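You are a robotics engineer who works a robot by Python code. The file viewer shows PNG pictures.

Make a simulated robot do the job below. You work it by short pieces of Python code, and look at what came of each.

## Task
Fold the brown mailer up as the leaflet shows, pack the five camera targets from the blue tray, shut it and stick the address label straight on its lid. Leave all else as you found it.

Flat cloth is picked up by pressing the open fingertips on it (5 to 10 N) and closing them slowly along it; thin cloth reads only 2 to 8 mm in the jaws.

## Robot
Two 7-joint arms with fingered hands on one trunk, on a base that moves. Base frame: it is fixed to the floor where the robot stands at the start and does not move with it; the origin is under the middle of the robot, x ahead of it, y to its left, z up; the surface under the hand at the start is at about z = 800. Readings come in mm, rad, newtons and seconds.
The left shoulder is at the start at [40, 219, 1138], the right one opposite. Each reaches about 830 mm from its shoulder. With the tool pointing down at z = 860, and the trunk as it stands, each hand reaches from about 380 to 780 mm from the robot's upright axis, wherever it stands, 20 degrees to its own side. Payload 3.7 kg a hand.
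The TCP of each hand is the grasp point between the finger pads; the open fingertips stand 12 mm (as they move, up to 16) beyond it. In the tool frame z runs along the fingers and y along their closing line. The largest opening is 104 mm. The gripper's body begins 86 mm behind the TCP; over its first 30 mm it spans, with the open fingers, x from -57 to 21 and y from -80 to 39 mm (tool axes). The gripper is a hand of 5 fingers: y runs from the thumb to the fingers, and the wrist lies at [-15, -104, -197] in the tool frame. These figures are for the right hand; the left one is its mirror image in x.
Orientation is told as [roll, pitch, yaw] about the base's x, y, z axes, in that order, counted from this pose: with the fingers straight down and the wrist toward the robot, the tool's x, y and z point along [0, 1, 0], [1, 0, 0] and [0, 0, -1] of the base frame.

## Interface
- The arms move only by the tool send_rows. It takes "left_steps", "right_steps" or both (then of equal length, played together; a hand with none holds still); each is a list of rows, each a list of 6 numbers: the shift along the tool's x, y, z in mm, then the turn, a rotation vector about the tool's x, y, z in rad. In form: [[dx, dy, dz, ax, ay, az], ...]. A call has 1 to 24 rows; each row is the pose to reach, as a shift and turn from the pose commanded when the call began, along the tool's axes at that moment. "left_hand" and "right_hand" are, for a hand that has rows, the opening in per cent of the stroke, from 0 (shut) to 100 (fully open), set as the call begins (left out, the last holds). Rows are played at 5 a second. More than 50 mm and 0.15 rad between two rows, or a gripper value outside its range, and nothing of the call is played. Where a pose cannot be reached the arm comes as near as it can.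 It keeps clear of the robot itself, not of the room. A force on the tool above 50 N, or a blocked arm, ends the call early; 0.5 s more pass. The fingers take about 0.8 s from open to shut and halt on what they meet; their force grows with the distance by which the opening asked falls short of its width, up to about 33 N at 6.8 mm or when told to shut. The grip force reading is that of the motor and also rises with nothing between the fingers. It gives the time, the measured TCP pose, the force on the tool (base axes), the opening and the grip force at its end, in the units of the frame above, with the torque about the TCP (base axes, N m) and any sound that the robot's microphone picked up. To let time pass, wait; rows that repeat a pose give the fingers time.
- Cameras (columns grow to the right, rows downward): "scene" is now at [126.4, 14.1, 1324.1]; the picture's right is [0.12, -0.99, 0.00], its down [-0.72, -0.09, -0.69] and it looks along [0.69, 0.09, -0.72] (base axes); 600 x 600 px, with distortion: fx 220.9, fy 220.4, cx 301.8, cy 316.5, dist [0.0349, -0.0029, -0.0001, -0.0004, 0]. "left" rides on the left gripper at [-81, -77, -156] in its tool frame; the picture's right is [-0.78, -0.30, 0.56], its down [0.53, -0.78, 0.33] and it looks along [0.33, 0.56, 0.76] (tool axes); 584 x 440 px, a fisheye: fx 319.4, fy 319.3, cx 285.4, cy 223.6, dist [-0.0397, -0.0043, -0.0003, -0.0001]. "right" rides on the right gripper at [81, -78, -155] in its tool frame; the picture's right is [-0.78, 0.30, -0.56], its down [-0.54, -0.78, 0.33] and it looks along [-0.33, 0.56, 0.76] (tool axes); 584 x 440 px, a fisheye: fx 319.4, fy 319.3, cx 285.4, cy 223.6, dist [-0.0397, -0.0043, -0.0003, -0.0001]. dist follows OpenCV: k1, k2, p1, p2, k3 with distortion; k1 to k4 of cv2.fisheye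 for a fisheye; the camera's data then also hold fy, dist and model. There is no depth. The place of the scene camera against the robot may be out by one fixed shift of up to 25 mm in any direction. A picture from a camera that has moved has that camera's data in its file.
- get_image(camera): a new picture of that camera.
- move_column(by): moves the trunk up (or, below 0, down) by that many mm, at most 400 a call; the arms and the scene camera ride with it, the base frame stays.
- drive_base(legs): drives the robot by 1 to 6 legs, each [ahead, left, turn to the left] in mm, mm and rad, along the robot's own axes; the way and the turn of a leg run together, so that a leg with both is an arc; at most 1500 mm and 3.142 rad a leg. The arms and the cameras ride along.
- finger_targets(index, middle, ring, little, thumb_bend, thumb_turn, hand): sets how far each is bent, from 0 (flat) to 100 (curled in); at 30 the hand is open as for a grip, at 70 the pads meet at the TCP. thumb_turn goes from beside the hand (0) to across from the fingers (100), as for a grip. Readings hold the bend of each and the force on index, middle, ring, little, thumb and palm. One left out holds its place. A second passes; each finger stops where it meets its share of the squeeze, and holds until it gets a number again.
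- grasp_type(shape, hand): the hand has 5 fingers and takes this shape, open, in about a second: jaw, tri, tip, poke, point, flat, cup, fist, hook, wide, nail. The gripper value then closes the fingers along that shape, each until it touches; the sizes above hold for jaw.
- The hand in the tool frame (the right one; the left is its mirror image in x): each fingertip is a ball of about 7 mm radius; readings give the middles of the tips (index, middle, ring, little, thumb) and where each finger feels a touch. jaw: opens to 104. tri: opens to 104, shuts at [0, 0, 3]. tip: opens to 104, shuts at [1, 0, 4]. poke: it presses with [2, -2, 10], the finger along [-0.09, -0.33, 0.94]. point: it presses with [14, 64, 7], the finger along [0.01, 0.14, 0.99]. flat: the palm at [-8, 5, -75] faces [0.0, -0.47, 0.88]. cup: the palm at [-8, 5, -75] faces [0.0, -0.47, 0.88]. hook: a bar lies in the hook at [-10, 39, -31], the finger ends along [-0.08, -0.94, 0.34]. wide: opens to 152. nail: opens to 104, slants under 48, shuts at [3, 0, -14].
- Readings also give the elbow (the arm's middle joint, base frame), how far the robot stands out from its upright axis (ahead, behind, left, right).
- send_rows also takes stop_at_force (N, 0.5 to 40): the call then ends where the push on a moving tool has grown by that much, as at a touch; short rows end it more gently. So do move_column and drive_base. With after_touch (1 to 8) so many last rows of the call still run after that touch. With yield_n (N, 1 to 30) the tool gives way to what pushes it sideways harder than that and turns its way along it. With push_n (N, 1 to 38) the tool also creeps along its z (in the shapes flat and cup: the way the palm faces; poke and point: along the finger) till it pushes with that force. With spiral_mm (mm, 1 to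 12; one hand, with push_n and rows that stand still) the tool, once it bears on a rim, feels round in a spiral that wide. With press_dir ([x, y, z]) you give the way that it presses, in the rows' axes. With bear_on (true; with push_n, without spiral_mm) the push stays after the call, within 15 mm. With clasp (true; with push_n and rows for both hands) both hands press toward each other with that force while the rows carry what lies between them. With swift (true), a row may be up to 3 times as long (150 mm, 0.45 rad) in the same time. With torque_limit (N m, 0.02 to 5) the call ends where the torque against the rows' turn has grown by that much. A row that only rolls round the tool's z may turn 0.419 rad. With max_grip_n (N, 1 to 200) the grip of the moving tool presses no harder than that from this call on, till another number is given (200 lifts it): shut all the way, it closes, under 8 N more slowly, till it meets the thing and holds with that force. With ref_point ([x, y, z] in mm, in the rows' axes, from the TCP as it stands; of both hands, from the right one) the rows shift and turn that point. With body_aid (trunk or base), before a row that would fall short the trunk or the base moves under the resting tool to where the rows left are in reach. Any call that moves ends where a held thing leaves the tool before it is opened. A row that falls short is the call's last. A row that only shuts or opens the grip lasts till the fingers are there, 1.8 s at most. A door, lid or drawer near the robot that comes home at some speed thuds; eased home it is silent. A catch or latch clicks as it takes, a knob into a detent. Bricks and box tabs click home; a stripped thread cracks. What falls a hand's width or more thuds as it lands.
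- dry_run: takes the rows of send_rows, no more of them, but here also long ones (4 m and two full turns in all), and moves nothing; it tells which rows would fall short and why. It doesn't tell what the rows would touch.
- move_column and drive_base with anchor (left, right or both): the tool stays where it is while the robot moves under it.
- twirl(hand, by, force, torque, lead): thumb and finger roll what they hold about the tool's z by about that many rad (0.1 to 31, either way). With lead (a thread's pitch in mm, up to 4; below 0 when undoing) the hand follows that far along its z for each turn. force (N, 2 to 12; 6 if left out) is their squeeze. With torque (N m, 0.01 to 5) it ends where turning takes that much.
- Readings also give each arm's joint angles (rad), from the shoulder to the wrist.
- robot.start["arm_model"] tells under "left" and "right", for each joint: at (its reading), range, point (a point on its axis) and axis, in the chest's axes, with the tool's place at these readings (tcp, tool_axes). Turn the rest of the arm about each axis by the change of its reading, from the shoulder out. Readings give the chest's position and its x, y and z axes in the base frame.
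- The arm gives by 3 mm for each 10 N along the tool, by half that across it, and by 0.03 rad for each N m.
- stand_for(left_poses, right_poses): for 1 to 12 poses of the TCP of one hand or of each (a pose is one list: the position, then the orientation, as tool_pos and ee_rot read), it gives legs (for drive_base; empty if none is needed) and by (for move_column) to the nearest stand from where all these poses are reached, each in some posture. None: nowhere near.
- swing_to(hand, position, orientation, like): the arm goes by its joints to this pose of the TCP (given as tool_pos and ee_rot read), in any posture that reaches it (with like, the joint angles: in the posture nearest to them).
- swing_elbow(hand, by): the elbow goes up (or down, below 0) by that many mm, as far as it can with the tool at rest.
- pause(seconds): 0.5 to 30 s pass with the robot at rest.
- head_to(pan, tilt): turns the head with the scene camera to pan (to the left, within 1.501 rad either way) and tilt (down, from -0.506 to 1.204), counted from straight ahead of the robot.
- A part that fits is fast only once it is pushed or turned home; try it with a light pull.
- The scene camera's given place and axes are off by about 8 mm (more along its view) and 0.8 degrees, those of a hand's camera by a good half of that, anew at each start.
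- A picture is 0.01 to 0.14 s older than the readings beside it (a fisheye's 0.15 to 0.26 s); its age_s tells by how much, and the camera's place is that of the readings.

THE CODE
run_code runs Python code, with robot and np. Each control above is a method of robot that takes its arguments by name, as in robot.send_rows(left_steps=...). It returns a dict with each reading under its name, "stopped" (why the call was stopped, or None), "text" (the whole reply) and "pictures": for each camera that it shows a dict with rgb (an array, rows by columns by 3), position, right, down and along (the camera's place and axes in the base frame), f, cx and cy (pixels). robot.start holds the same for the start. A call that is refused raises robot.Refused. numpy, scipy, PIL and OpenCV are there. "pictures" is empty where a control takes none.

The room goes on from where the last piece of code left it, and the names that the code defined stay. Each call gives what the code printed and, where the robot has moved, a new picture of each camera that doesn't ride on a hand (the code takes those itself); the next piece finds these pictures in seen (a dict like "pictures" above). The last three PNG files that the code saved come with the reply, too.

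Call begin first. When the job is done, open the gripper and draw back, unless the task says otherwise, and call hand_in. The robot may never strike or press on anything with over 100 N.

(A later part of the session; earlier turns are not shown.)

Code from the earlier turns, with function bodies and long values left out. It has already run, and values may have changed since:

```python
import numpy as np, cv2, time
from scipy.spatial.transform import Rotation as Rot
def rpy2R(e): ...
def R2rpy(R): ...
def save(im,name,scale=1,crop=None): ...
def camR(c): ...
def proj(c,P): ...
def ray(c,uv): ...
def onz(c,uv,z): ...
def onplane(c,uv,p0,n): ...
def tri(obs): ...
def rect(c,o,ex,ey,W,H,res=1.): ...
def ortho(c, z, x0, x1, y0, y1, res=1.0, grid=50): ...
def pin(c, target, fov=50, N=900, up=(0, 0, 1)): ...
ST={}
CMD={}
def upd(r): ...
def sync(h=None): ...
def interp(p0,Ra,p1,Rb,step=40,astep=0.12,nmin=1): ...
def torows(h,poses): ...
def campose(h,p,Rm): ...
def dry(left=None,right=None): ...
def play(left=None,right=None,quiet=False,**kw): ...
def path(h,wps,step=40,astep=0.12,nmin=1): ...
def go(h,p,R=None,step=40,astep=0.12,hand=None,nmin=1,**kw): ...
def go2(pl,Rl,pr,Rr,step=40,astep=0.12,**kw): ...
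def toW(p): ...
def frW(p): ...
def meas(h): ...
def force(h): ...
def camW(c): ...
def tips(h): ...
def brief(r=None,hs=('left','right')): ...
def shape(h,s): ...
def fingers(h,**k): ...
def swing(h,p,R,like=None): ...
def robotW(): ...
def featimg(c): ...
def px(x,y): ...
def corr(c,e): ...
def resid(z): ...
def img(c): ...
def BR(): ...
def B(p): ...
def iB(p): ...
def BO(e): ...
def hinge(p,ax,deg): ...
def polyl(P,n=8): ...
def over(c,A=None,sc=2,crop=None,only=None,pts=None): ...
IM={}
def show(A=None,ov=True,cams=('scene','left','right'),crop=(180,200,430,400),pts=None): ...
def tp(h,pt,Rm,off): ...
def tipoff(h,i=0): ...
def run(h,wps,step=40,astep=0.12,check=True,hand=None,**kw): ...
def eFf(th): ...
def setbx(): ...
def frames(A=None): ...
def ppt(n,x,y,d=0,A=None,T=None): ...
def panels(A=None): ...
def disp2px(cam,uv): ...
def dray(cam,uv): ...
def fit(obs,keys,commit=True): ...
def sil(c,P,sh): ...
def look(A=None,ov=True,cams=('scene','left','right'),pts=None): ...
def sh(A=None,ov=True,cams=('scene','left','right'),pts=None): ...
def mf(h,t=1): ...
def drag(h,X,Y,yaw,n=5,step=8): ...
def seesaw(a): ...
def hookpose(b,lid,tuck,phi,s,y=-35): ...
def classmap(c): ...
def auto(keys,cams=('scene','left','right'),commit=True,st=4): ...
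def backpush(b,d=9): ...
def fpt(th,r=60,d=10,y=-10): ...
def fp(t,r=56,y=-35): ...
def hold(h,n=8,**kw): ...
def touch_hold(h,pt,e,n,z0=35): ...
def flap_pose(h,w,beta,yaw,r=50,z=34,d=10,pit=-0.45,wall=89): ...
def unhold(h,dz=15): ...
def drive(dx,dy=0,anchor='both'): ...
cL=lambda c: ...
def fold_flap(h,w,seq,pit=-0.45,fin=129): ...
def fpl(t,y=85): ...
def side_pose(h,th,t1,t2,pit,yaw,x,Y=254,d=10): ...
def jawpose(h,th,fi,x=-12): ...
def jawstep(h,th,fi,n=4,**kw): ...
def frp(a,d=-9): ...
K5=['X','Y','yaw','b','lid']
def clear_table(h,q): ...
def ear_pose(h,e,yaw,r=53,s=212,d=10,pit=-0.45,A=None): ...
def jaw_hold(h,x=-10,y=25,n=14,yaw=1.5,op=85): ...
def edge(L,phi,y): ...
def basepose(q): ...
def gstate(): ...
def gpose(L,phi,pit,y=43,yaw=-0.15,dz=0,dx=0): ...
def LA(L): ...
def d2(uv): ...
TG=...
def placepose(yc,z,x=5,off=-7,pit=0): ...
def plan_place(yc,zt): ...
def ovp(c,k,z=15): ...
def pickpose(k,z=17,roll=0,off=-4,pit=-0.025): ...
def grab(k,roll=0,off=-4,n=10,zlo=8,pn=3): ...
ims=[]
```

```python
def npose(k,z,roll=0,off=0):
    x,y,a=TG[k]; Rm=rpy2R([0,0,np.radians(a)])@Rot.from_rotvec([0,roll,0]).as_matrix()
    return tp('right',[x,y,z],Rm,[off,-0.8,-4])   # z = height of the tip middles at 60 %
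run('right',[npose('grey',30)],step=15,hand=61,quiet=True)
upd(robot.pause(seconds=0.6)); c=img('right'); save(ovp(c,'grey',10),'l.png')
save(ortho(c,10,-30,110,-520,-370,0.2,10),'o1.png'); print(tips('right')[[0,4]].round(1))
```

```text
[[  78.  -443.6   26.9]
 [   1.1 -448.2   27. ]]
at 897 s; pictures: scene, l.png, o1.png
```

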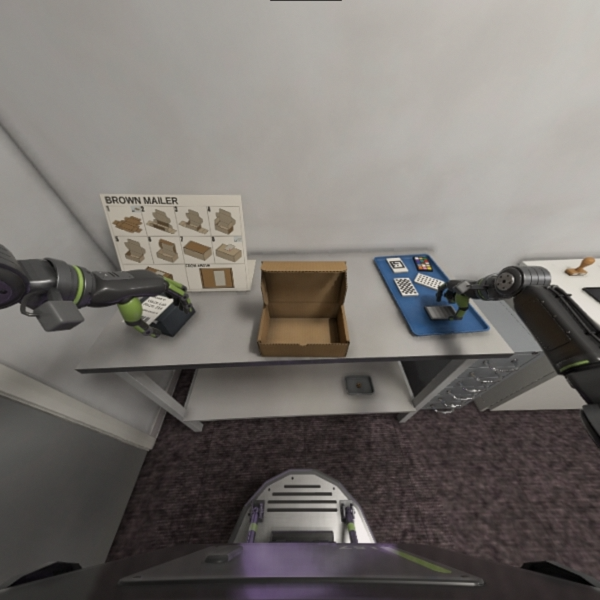

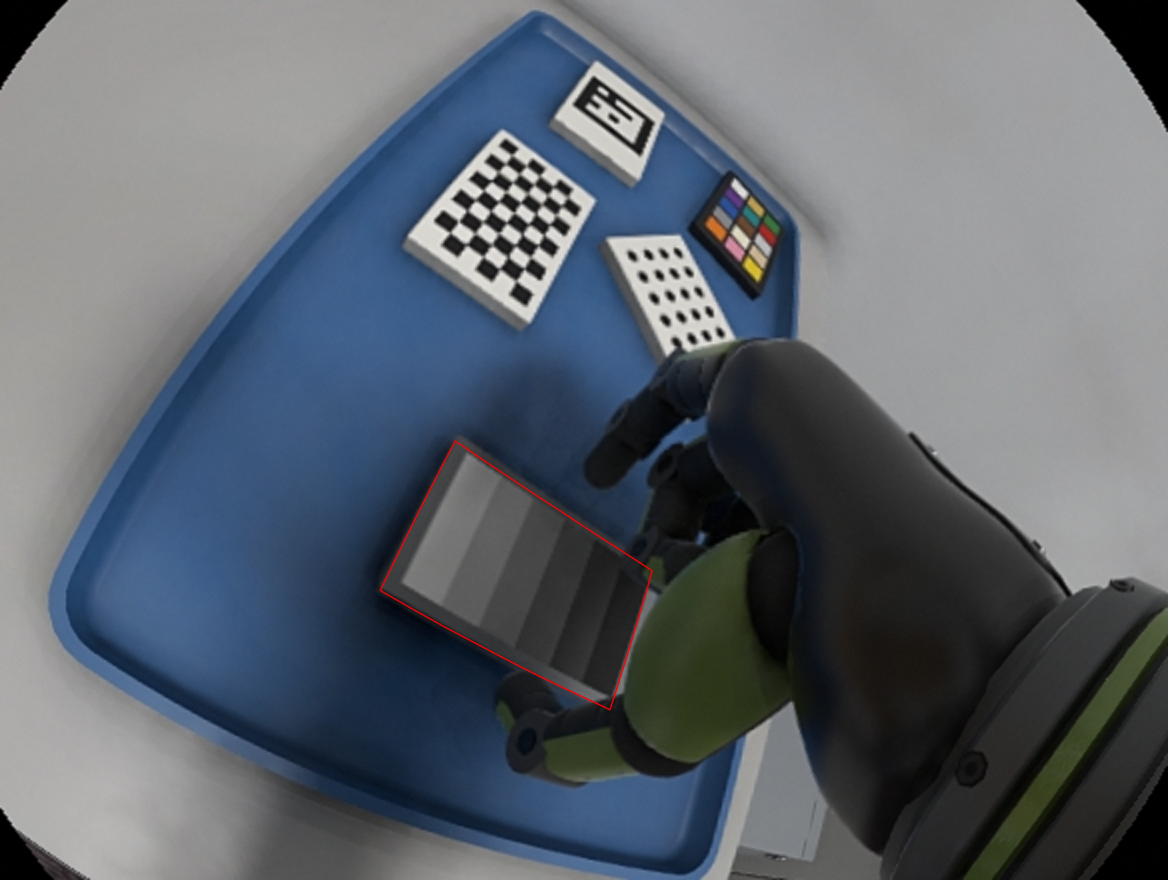

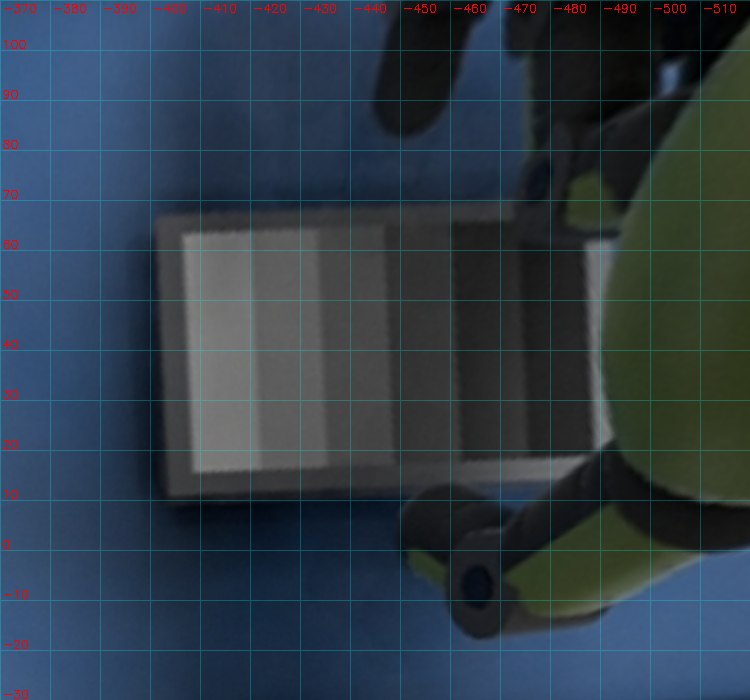

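```python
TG['grey']=(41,-447,3.3)
def nstate(tag=''):
    T=tips('right'); print(tag,'w',ST['right_grip_width'],'F',force('right').round(1),'ff',ST['right_finger forces'][0],ST['right_finger forces'][4],'tipz',T[[0,4],2].round(1),'d %.1f'%np.linalg.norm(T[0]-T[4]),'touch',ST['right_touch'][0],ST['right_touch'][4],'tips',ST['right_fingertips'][0],ST['right_fingertips'][4])
def ngrab(k,roll=0,n=7,steps=(57.5,54,50.5,47)):
    run('right',[npose(k,22,roll)],step=10,stop_at_force=3,quiet=True,check=False)
    run('right',[npose(k,5,roll)],step=2,stop_at_force=2,quiet=True,check=False)
    play(right=[CMD['right']]*3,push_n=3,quiet=True); nstate('down')
    if tips('right')[[0,4],2].max()>14.5: return False
    for o in steps:
        play(right=[CMD['right']]*2,right_hand=o,max_grip_n=n,quiet=True)
        play(right=[CMD['right']]*4,push_n=3,quiet=True); nstate(o)
    play(right=[CMD['right']]*4,right_hand=25,max_grip_n=n,push_n=3,quiet=True); nstate('shut')
    return True
ngrab('grey')
```

```text
STOPPED: stopped in row 6 (right hand): the force on the tool changed by as much as was asked; the commanded pose now lies on the row's line, as far along as the tool got
down w 63.3 F [ 0.2 -0.7  2.9] ff 0.0 2.6 tipz [12.8 12.3] d 79.0 touch None [-3.0, -41.1, 7.3] tips [-0.2, 39.2, -3.1] [-0.1, -39.8, -2.8]
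57.5 w 58.6 F [0.2 0.3 1.2] ff 0.4 1.6 tipz [10.1 11.4] d 68.8 touch [0.8, 28.1, -4.9] [-2.4, -32.3, 1.5] tips [0.7, 34.3, -5.3] [-0.4, -34.5, -6.6]
54 w 56.4 F [0.1 0.  4.1] ff 1.5 4.0 tipz [10.3 10.8] d 67.4 touch [1.0, 29.9, -3.8] [-2.5, -30.7, -0.7] tips [0.3, 33.6, -7.2] [-1.1, -33.8, -7.9]
50.5 w 54.8 F [ 0.7 -0.5  3.5] ff 5.3 7.7 tipz [11.3 11.7] d 66.3 touch [1.4, 27.7, -8.1] [-1.8, -29.2, -5.0] tips [-0.3, 31.8, -9.4] [-0.4, -34.5, -9.8]
47 w 54.7 F [ 0.1 -0.4  3. ] ff 5.2 7.0 tipz [11.3 11.7] d 66.3 touch [-0.3, 27.9, -8.3] [-0.6, -28.7, -5.8] tips [-0.3, 31.8, -9.4] [-0.4, -34.5, -9.8]
shut w 54.7 F [-0.2  0.3  3.5] ff 5.1 7.0 tipz [11.3 11.7] d 66.3 touch [0.8, 28.3, -8.0] [-0.9, -29.3, -5.7] tips [-0.3, 31.8, -9.4] [-0.4, -34.5, -9.8]
at 909 s; pictures: scene
```

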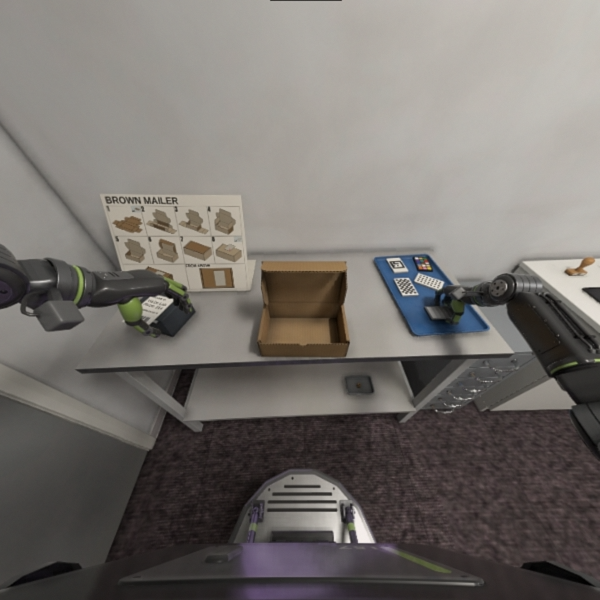

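```python
go('right',CMD['right'][0]+[0,0,14],step=2,quiet=True); nstate('up')
upd(robot.pause(seconds=2)); nstate('wait')
go('right',CMD['right'][0]+[0,0,12],step=6,quiet=True); upd(robot.pause(seconds=1)); nstate('up2'); save(img('right'),'r.png',2)
```

```text
up w 55.1 F [-0.   0.3 -1.1] ff 4.3 4.2 tipz [25.9 25.5] d 66.3 touch [0.0, 27.9, -7.8] [0.1, -27.9, -8.2] tips [-0.3, 31.8, -9.4] [0.6, -34.5, -9.2]
wait w 55.1 F [0.5 0.7 0. ] ff 4.5 4.2 tipz [25.7 25.3] d 66.3 touch [-0.5, 28.1, -7.8] [0.2, -27.9, -8.5] tips [-0.3, 31.8, -9.4] [0.6, -34.5, -9.2]
up2 w 54.1 F [-0.7 -0.8  0.5] ff 4.8 4.7 tipz [36.7 36.1] d 66.8 touch [1.4, 27.7, -9.1] [0.9, -27.7, -7.8] tips [1.4, 33.1, -10.0] [-0.1, -33.7, -9.4]
at 915 s; pictures: scene, r.png
```

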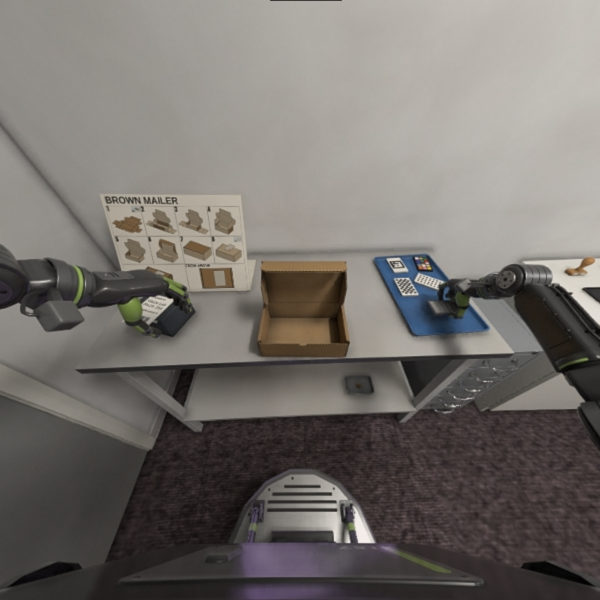

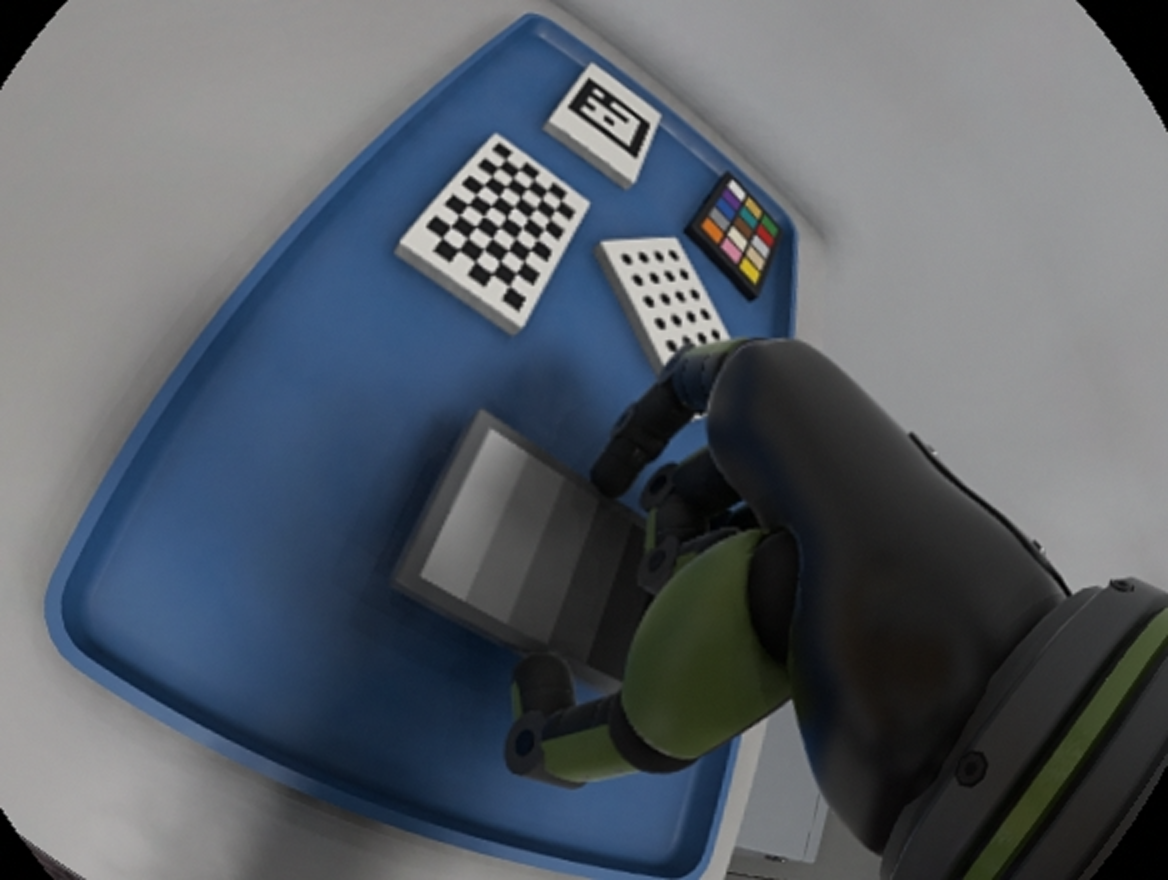

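```python
def ovh(c,tilt=0):
    p,Rm=meas('right'); Rt=Rot.from_rotvec([0,tilt,0]).as_matrix()
    P=np.array([p+Rm@(Rt@np.array([44*j,27.8*i,0])+[0.5,0,-8.3]) for i,j in((1,1),(1,-1),(-1,-1),(-1,1))])
    im=cv2.resize(c['rgb'],None,fx=2,fy=2,interpolation=cv2.INTER_CUBIC); uv=(proj(c,polyl(P))+0.5)*2-0.5
    cv2.polylines(im,[np.round(uv*4).astype(np.int32)],True,(255,0,0),1,cv2.LINE_AA,2); return im[330:800,330:800]
a=ovh(img('right')); upd(robot.pause(seconds=4)); nstate(); b=ovh(img('right')); save(np.hstack([a,b]),'r.png',1.4)
def hpose(x,y,z,yaw=0,pit=0): return tp('right',B([x,y,z]),BO([0,pit,yaw]),[0.5,0,-8.3])  # z = top of the plate
def plan_place(yc,zt,x=3):
    return [hpose(-40,-250,100),hpose(-52,-150,105),hpose(-52,yc,105),hpose(-30,yc,95),hpose(-20,yc,75),hpose(x,yc,zt+25)]
print(dry(right=path('right',[(CMD['right'][0]+[0,0,55],None)]+plan_place(50,10),45)))
```

```text
w 53.9 F [-0.   1.3 -0.8] ff 5.0 4.8 tipz [37.1 36.1] d 67.5 touch [1.1, 27.8, -8.9] [-0.5, -28.6, -8.4] tips [0.2, 33.8, -10.4] [-0.1, -33.7, -9.4]
every row is in reach
right fingertips at the last pose, as now bent (base frame): [[615.0, -66.0, 833.0], [577.0, -63.0, 882.0], [570.0, -77.0, 888.0], [566.0, -89.0, 893.0], [551.0, -44.0, 833.0]]
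at 919 s; pictures: scene, r.png
```

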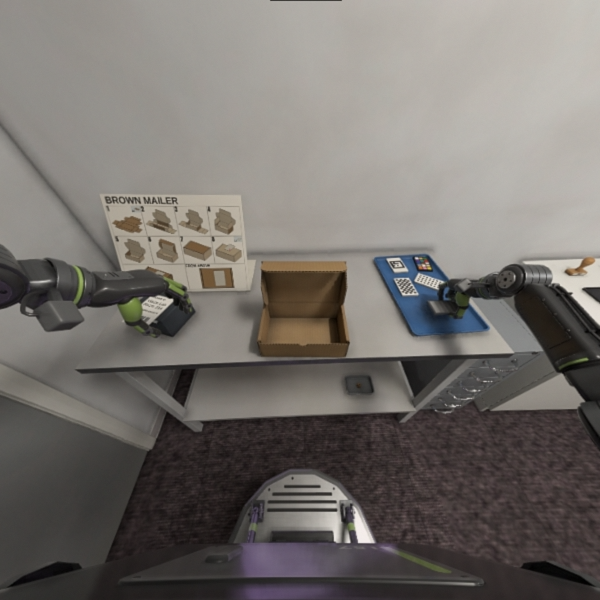

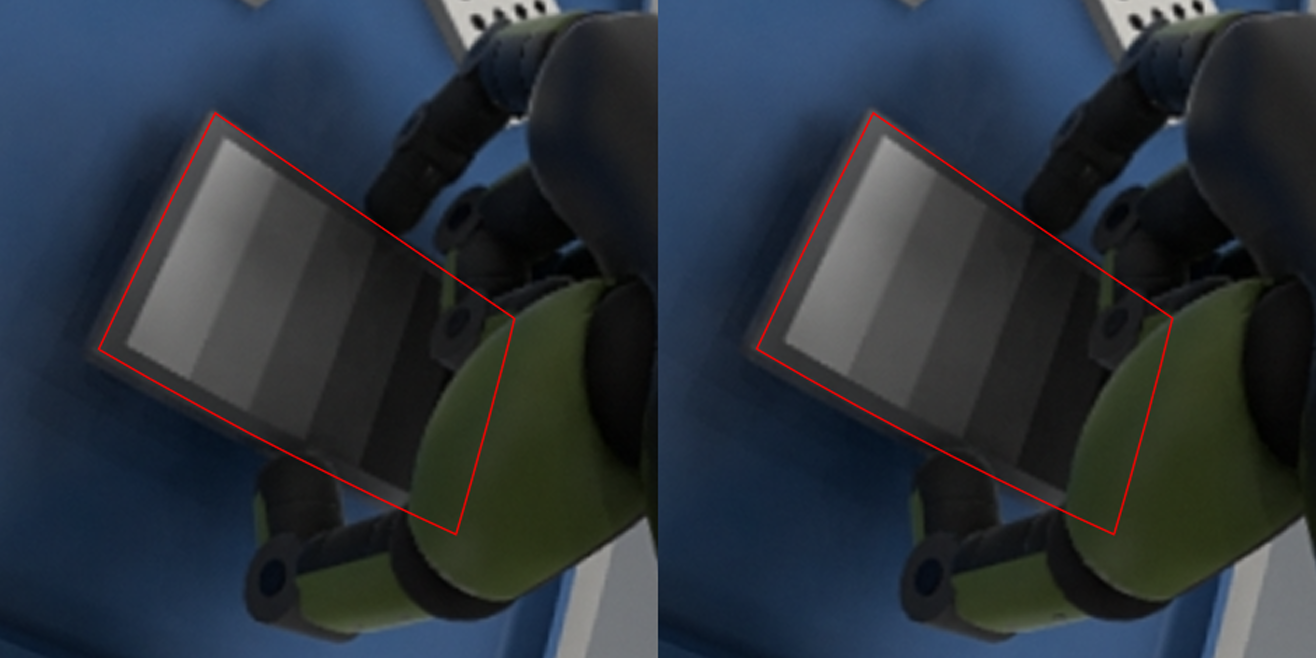

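```python
CROP=(170,150,440,430)
def plan_place(yc,zt,x=0):
    return [hpose(-45,-250,100,0,-0.05),hpose(-58,-170,102,0,-0.08),hpose(-58,yc,102,0,-0.08),hpose(-25,yc,98,0,-0.05),hpose(-8,yc,85),hpose(x,yc,70),hpose(x,yc,zt+12)]
P_=plan_place(48,10)
run('right',[(CMD['right'][0]+[0,0,55],None),P_[0]],step=15,quiet=True); nstate()
run('right',P_[1:3],step=15,stop_at_force=3,quiet=True); nstate()
look(); auto(K5,commit=False); sh()
```

```text
w 53.9 F [-0.4  0.3  0. ] ff 4.6 4.5 tipz [101.4  97.4] d 66.5 touch [1.8, 28.7, -9.1] [0.2, -28.4, -8.0] tips [0.7, 32.8, -10.0] [-0.1, -33.7, -9.4]
STOPPED: stopped in row 1 (right hand): the held thing left the tool; the commanded pose is now the measured one
  >> heard: thud
 w 32.5 F [ 0.3  0.  -1. ] ff 0.0 0.0 tipz [105.8 103.7] d 44.6 touch [1.8, 28.7, -9.1] [0.2, -28.4, -8.0] tips [1.2, 20.9, -14.7] [1.9, -23.7, -15.0]
{'X': -49.0, 'Y': -4.8, 'yaw': 0.2, 'b': 91.0, 'lid': -3.1} loss 37072 -> 36472
at 924 s; pictures: scene, scene.png, left.png, right.png
```

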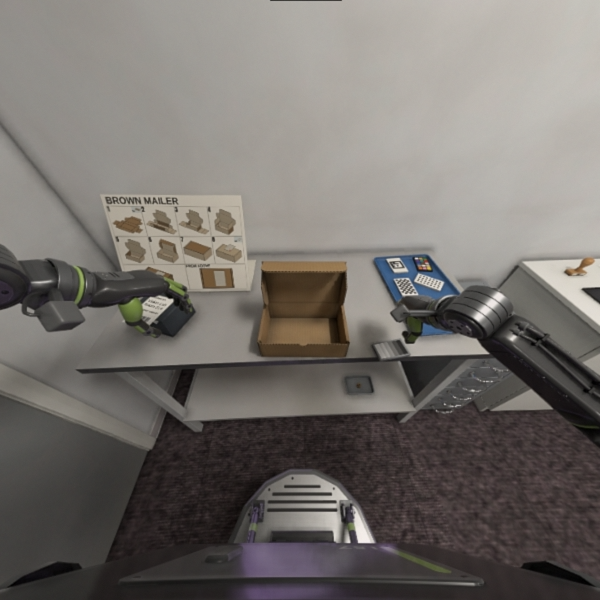

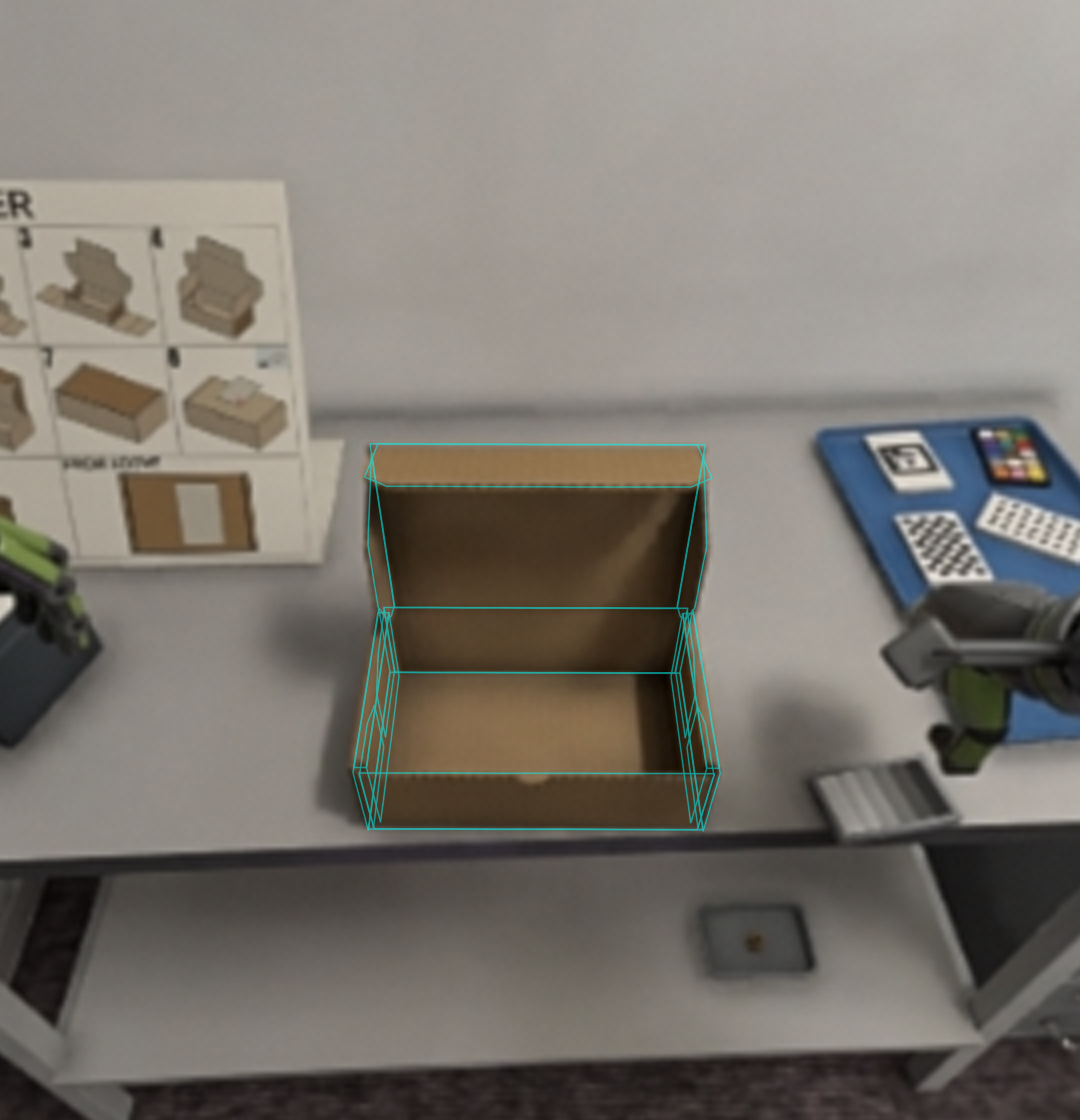

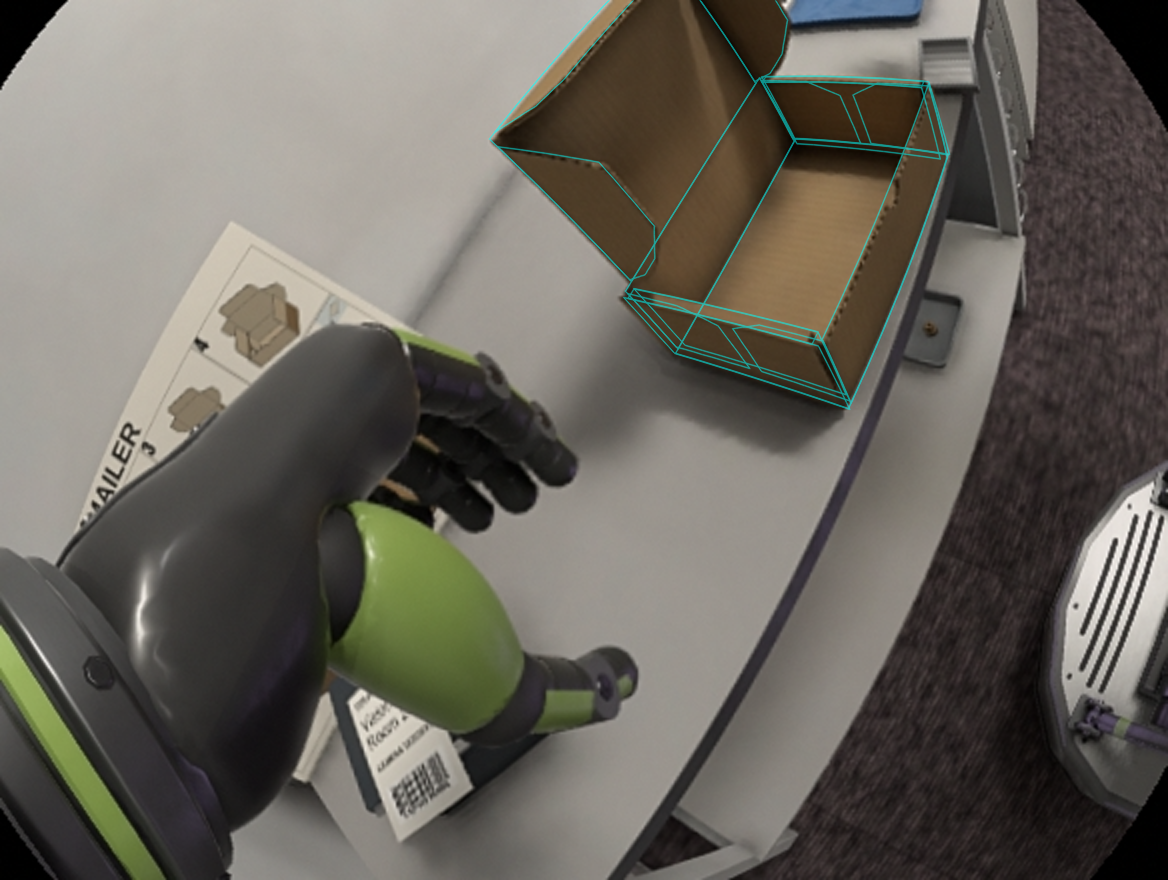

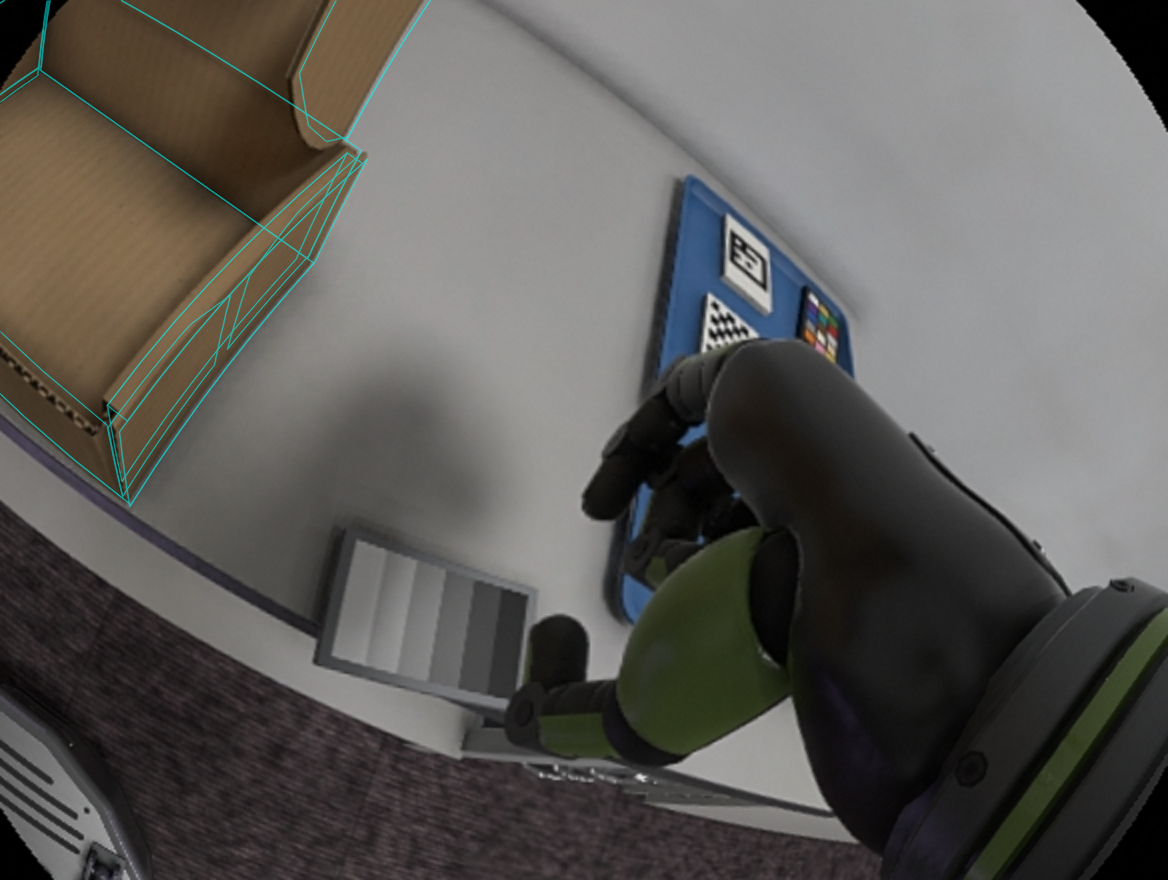

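```python
c=IM['right']
Q=np.array([onz(c,d2(u),9) for u in ((348,527),(537,590),(325,657))]); print(Q.round(1))
save(ortho(c,9,-170,-30,-330,-170,0.2,10),'o1.png')
shape('right','tri'); sync('right')
for o in (70,60,52,48):
    play(right=[CMD['right']]*4,right_hand=o,max_grip_n=200,quiet=True); F=np.array(ST['right_fingertips'])
    print(o,ST['right_grip_width'],F[0],F[1],F[4],F[2])
```

```text
[[ -80.5 -202.3    9. ]
 [ -60.7 -288.7    9. ]
 [-130.8 -216.2    9. ]]
70 70.5 [ 9.1 43.1  4. ] [-8.6 42.8  3.6] [ -0.4 -44.6   2.9] [-25.4  -7.2 -55.5]
60 61.2 [ 8.8 38.4  4.3] [-9.  38.4  3.7] [  0.2 -39.3   3.5] [-25.4  -7.2 -55.5]
52 53.4 [ 9.6 34.   3.5] [-9.7 34.2  3.6] [  0.5 -35.4   3.6] [-25.4  -7.2 -55.5]
48 48.5 [ 8.5 31.7  3.8] [-9.1 32.2  3.7] [  0.3 -32.5   3.4] [-25.4  -7.2 -55.5]
at 930 s; pictures: scene, o1.png
```

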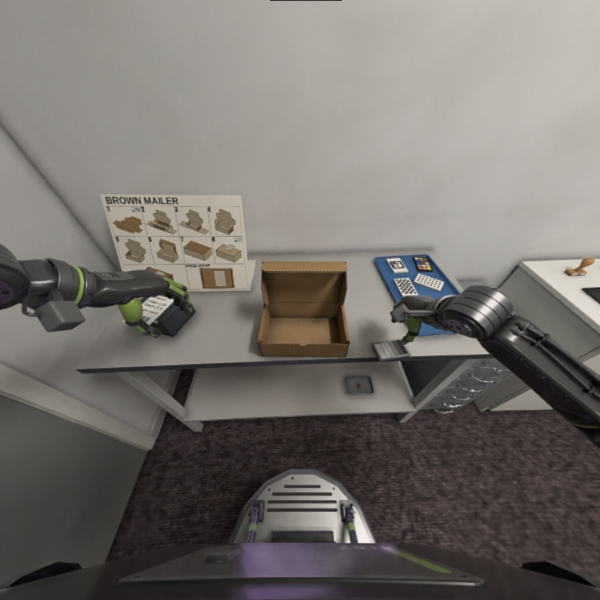

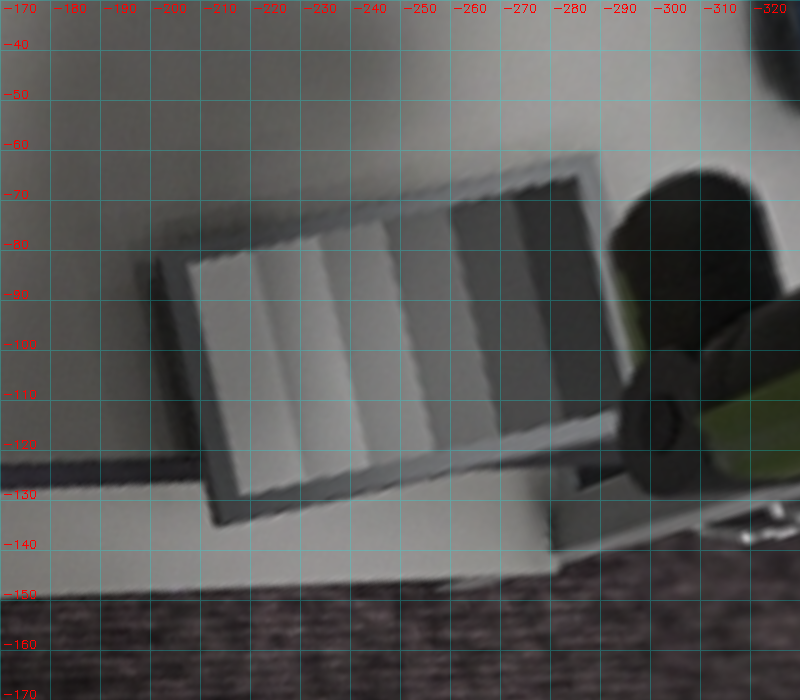

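```python
TG['grey']=(-97,-251.5,13)
def tpose(k,z,roll=0,off=0,pit=0):
    x,y,a=TG[k]; Rm=rpy2R([0,pit,np.radians(a)])@Rot.from_rotvec([0,roll,0]).as_matrix()
    return tp('right',[x,y,z],Rm,[off,-0.6,3.6])   # z = height of the tip middles
def tstate(tag=''):
    T=tips('right'); F=np.array(ST['right_fingertips']); t=ST.get('right_touch') or [None]*5; ff=ST['right_finger forces']
    print(tag,'w',ST['right_grip_width'],'F',force('right').round(1),'ff',ff[0],ff[1],ff[4],'tipz',T[[0,1,4],2].round(1),'rel touch',[None if t[i] is None else (np.array(t[i])-F[i]).round(1).tolist() for i in (0,1,4)])
def tgrab(k,n=8,pn=6,zf=0,op=70,roll=0):
    run('right',[tpose(k,zf+22,roll)],step=12,stop_at_force=3,quiet=True,hand=op)
    if ST['stopped']: return False
    run('right',[tpose(k,zf+3,roll)],step=2,stop_at_force=2,quiet=True,check=False)
    play(right=[CMD['right']]*4,push_n=pn,quiet=True); tstate('down')
    if tips('right')[[0,1,4],2].max()>zf+11: return False
    play(right=[CMD['right']]*7,right_hand=25,max_grip_n=n,push_n=pn,quiet=True); tstate('shut')
    return True
run('right',[tpose('grey',50)],step=20,hand=70,quiet=True)
tgrab('grey')
```

```text
STOPPED: stopped in row 10 (right hand): the force on the tool changed by as much as was asked; the commanded pose now lies on the row's line, as far along as the tool got
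down w 75.5 F [0.1 0.6 5.6] ff 0.0 5.7 0.1 tipz [7.5 7.5 8. ] rel touch [None, [-1.3, 0.7, 7.5], None]
shut w 50.3 F [0.7 0.4 5.6] ff 7.0 7.2 7.9 tipz [9.  9.3 9.3] rel touch [[1.3, -2.1, 3.0], [-0.7, -2.8, 4.5], [0.1, 4.9, 0.0]]
at 938 s; pictures: scene
```

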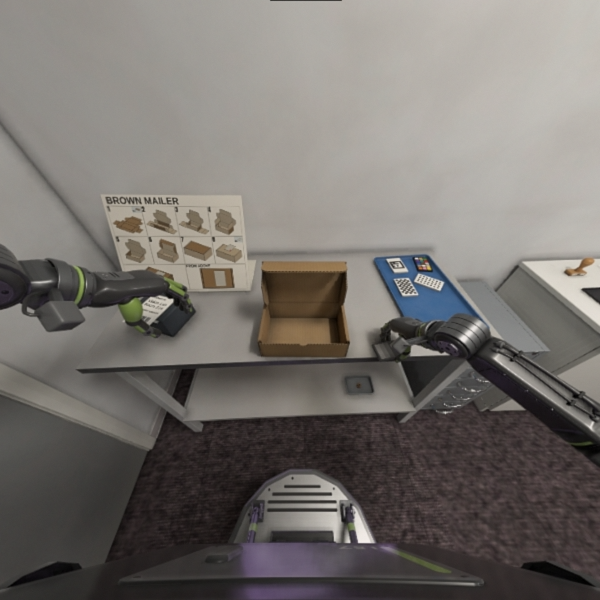

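```python
go('right',CMD['right'][0]+[0,0,4],step=1.5,quiet=True); tstate('up')
go('right',CMD['right'][0]+[60,15,0],step=6,quiet=True); tstate('slid')
for i in range(3): upd(robot.pause(seconds=1)); tstate()
save(img('right'),'r.png',2)
```

```text
up w 50.0 F [ 0.2  0.5 -0.1] ff 4.4 4.4 8.1 tipz [7.4 7.7 8.3] rel touch [[0.2, -5.7, -0.1], [0.9, -3.8, 1.2], [0.3, 4.1, -0.7]]
slid w 50.0 F [-0.8 -0.1  4.3] ff 5.1 5.4 9.2 tipz [7.4 7.7 7.8] rel touch [[-0.1, -3.3, 0.9], [0.3, -3.9, 1.7], [1.8, 4.8, 0.6]]
 w 50.0 F [-0.4  0.8  2.3] ff 4.7 5.1 9.4 tipz [7.4 7.7 7.8] rel touch [[-1.0, -4.2, 0.4], [0.3, -3.5, 2.5], [1.8, 4.0, 0.5]]
 w 50.0 F [-0.7  0.1  1.8] ff 4.7 5.2 9.4 tipz [7.4 7.7 7.8] rel touch [[0.0, -4.1, 0.5], [0.3, -3.9, 1.8], [1.3, 3.1, 0.4]]
 w 50.0 F [-0.1  1.   2.4] ff 4.7 5.1 9.5 tipz [7.4 7.7 7.8] rel touch [[-0.7, -3.6, 0.6], [0.9, -3.2, 2.0], [1.3, 4.1, 0.6]]
at 945 s; pictures: scene, r.png
```

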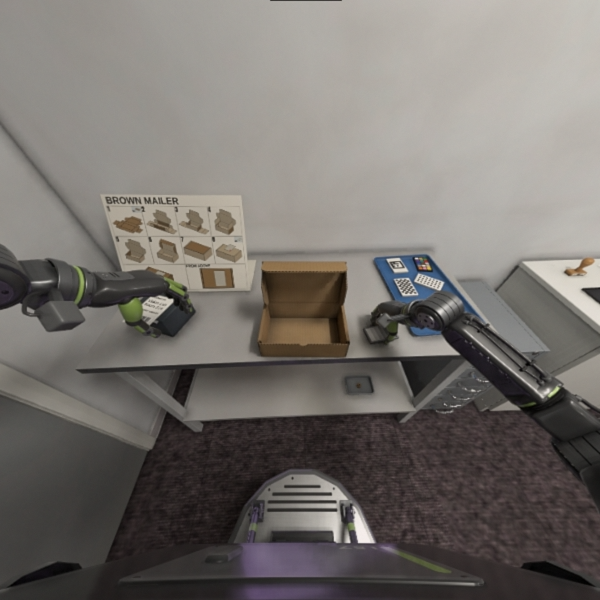

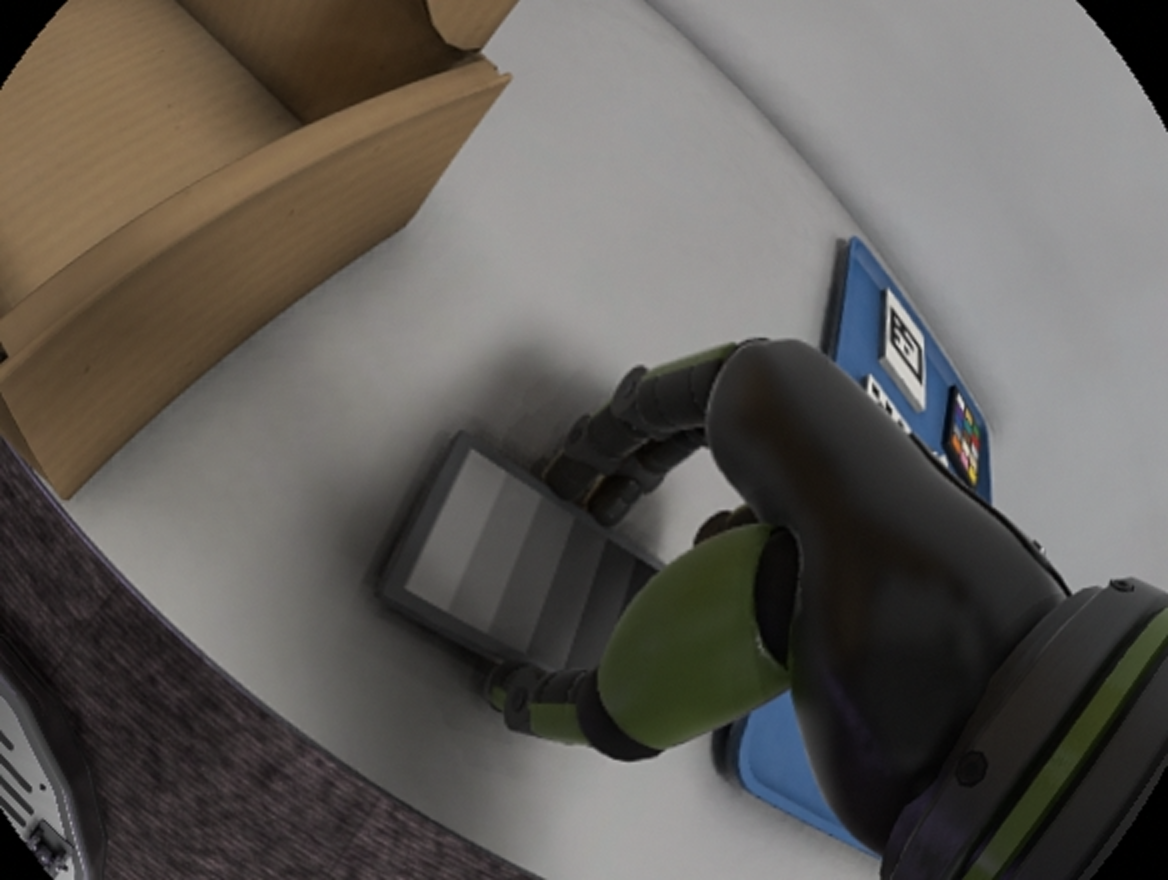

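```python
def shake():
    p,Rm=CMD['right']
    play(right=[(p+d,Rm) for d in np.array([[0,0,14],[0,0,0],[0,0,14],[0,0,0],[15,0,0],[-15,0,0],[0,15,0],[0,-15,0],[0,0,0],[0,0,0],[0,0,0]])],quiet=True); tstate('shaken')
def ovh(c):
    p,Rm=meas('right')
    P=np.array([p+Rm@np.array([44*j,28*i-0.6,3.4]) for i,j in((1,1),(1,-1),(-1,-1),(-1,1))])
    im=cv2.resize(c['rgb'],None,fx=2,fy=2,interpolation=cv2.INTER_CUBIC); uv=(proj(c,polyl(P))+0.5)*2-0.5
    cv2.polylines(im,[np.round(uv*4).astype(np.int32)],True,(255,0,0),1,cv2.LINE_AA,2); return im[330:800,330:800]
sync('right'); go('right',CMD['right'][0]+[0,0,15],step=3,quiet=True); upd(robot.pause(seconds=0.5)); tstate('up'); a=ovh(img('right'))
shake(); shake(); upd(robot.pause(seconds=2)); tstate(); save(np.hstack([a,ovh(img('right'))]),'r.png',1.4)
```

```text
up w 49.9 F [ 0.2  0.1 -0.9] ff 4.2 3.8 7.9 tipz [22.6 22.9 23. ] rel touch [[-0.1, -4.0, -0.3], [0.9, -5.4, 0.7], [0.4, 5.6, -0.2]]
shaken w 50.0 F [ 0.8 -0.6 -0.9] ff 4.2 3.6 7.6 tipz [21.3 21.6 21.5] rel touch [[0.1, -5.2, -0.1], [0.9, -5.0, 0.1], [0.5, 6.1, -0.7]]
shaken w 49.7 F [-0.6 -0.1  0.9] ff 3.7 4.1 7.8 tipz [21.3 21.5 22.1] rel touch [[-1.0, -5.1, -0.3], [0.2, -5.0, -0.4], [0.2, 5.5, -0.3]]
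 w 49.9 F [-0.3  0.1 -0.5] ff 3.8 3.7 7.5 tipz [21.4 23.1 22.1] rel touch [[0.7, -5.0, -0.3], [-0.7, -5.2, 0.6], [0.2, 5.2, 0.1]]
at 954 s; pictures: scene, r.png
```

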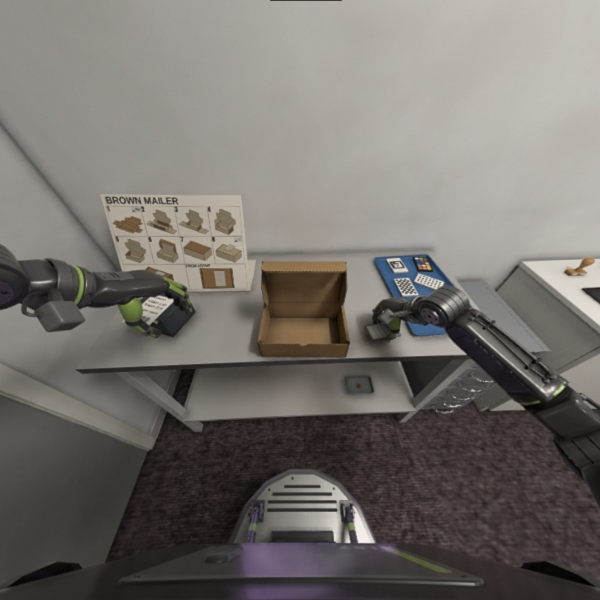

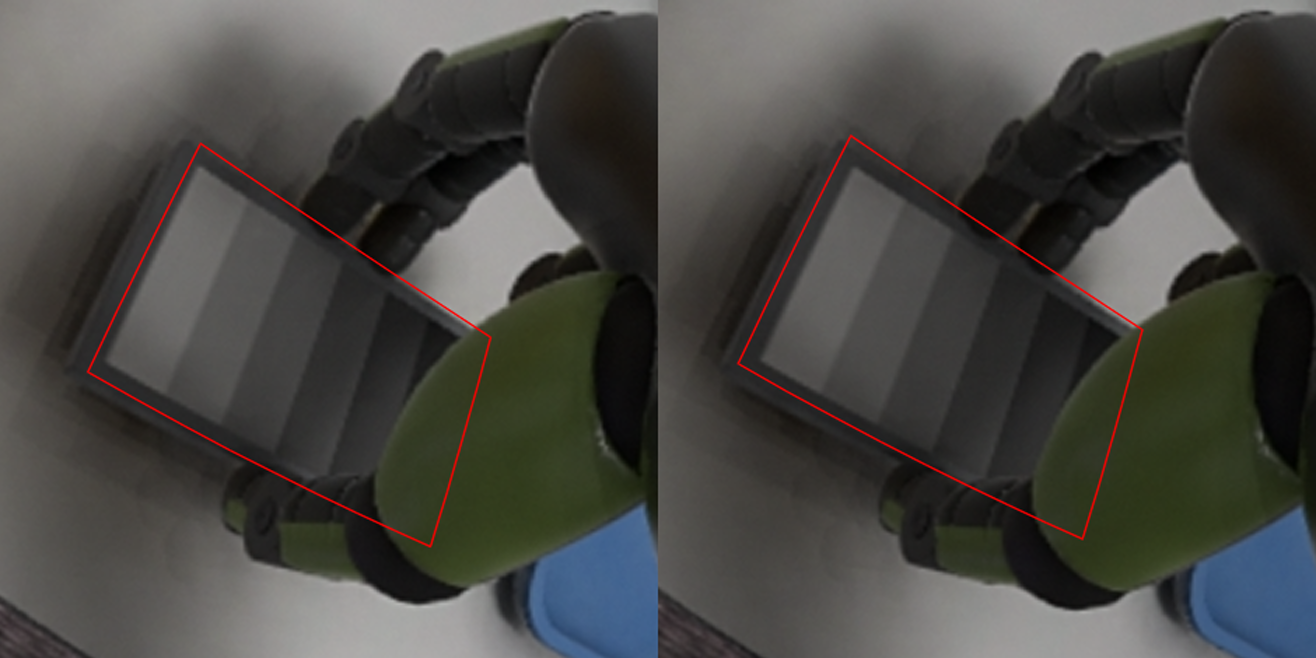

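```python
def hpose(x,y,z,yaw=0,pit=0): return tp('right',B([x,y,z]),BO([0,pit,yaw]),[0,-0.6,3.6])  # z = tip middles ~ top of the plate
def put(yc,zs,x=0):
    """zs: height of the surface that it goes on"""
    P_=[hpose(-15,-215,60),hpose(-35,-190,98,0,-0.04),hpose(-48,-150,100,0,-0.06),hpose(-48,yc,100,0,-0.06),hpose(-22,yc,96,0,-0.04),hpose(-8,yc,82),hpose(x,yc,65)]
    run('right',P_,step=12,quiet=True); tstate('in')
    if ST['stopped']: return False
    run('right',[hpose(x,yc,zs+20)],step=8,stop_at_force=3,quiet=True,check=False)
    if ST['stopped']: tstate(); return False
    run('right',[hpose(x,yc,zs+4)],step=2,stop_at_force=1.5,quiet=True,check=False); tstate('set')
    return True
def leave(yc,x=0,op=64):
    play(right=[CMD['right']]*4,right_hand=op,quiet=True); sync('right')
    run('right',[hpose(x,yc,60),hpose(-10,yc,82),hpose(-25,yc,96,0,-0.04),hpose(-52,yc,100,0,-0.08)],step=12,stop_at_force=4,quiet=True,check=False)
if put(48,3):
    leave(48)
look(); auto(K5,commit=False); sh(cams=('scene','right'))
```

```text
in w 50.6 F [ 0.2 -0.   0.6] ff 4.1 3.2 7.3 tipz [63.1 63.9 64.7] rel touch [[0.6, -5.6, -0.3], [0.5, -5.1, -0.4], [0.1, 6.6, 0.5]]
STOPPED: stopped in row 7 (right hand): the force on the tool changed by as much as was asked; the commanded pose now lies on the row's line, as far along as the tool got
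set w 50.6 F [-1.1  0.   0.5] ff 4.2 3.6 8.7 tipz [11.4 12.2 12.4] rel touch [[1.2, -4.4, 0.3], [-0.1, -5.3, -1.4], [-0.9, 4.2, 1.0]]
{'X': -47.0, 'Y': 3.7, 'yaw': 0.8, 'b': 94.1, 'lid': -9.0} loss 36800 -> 30483
at 973 s; pictures: scene, left.png, scene.png, right.png
```

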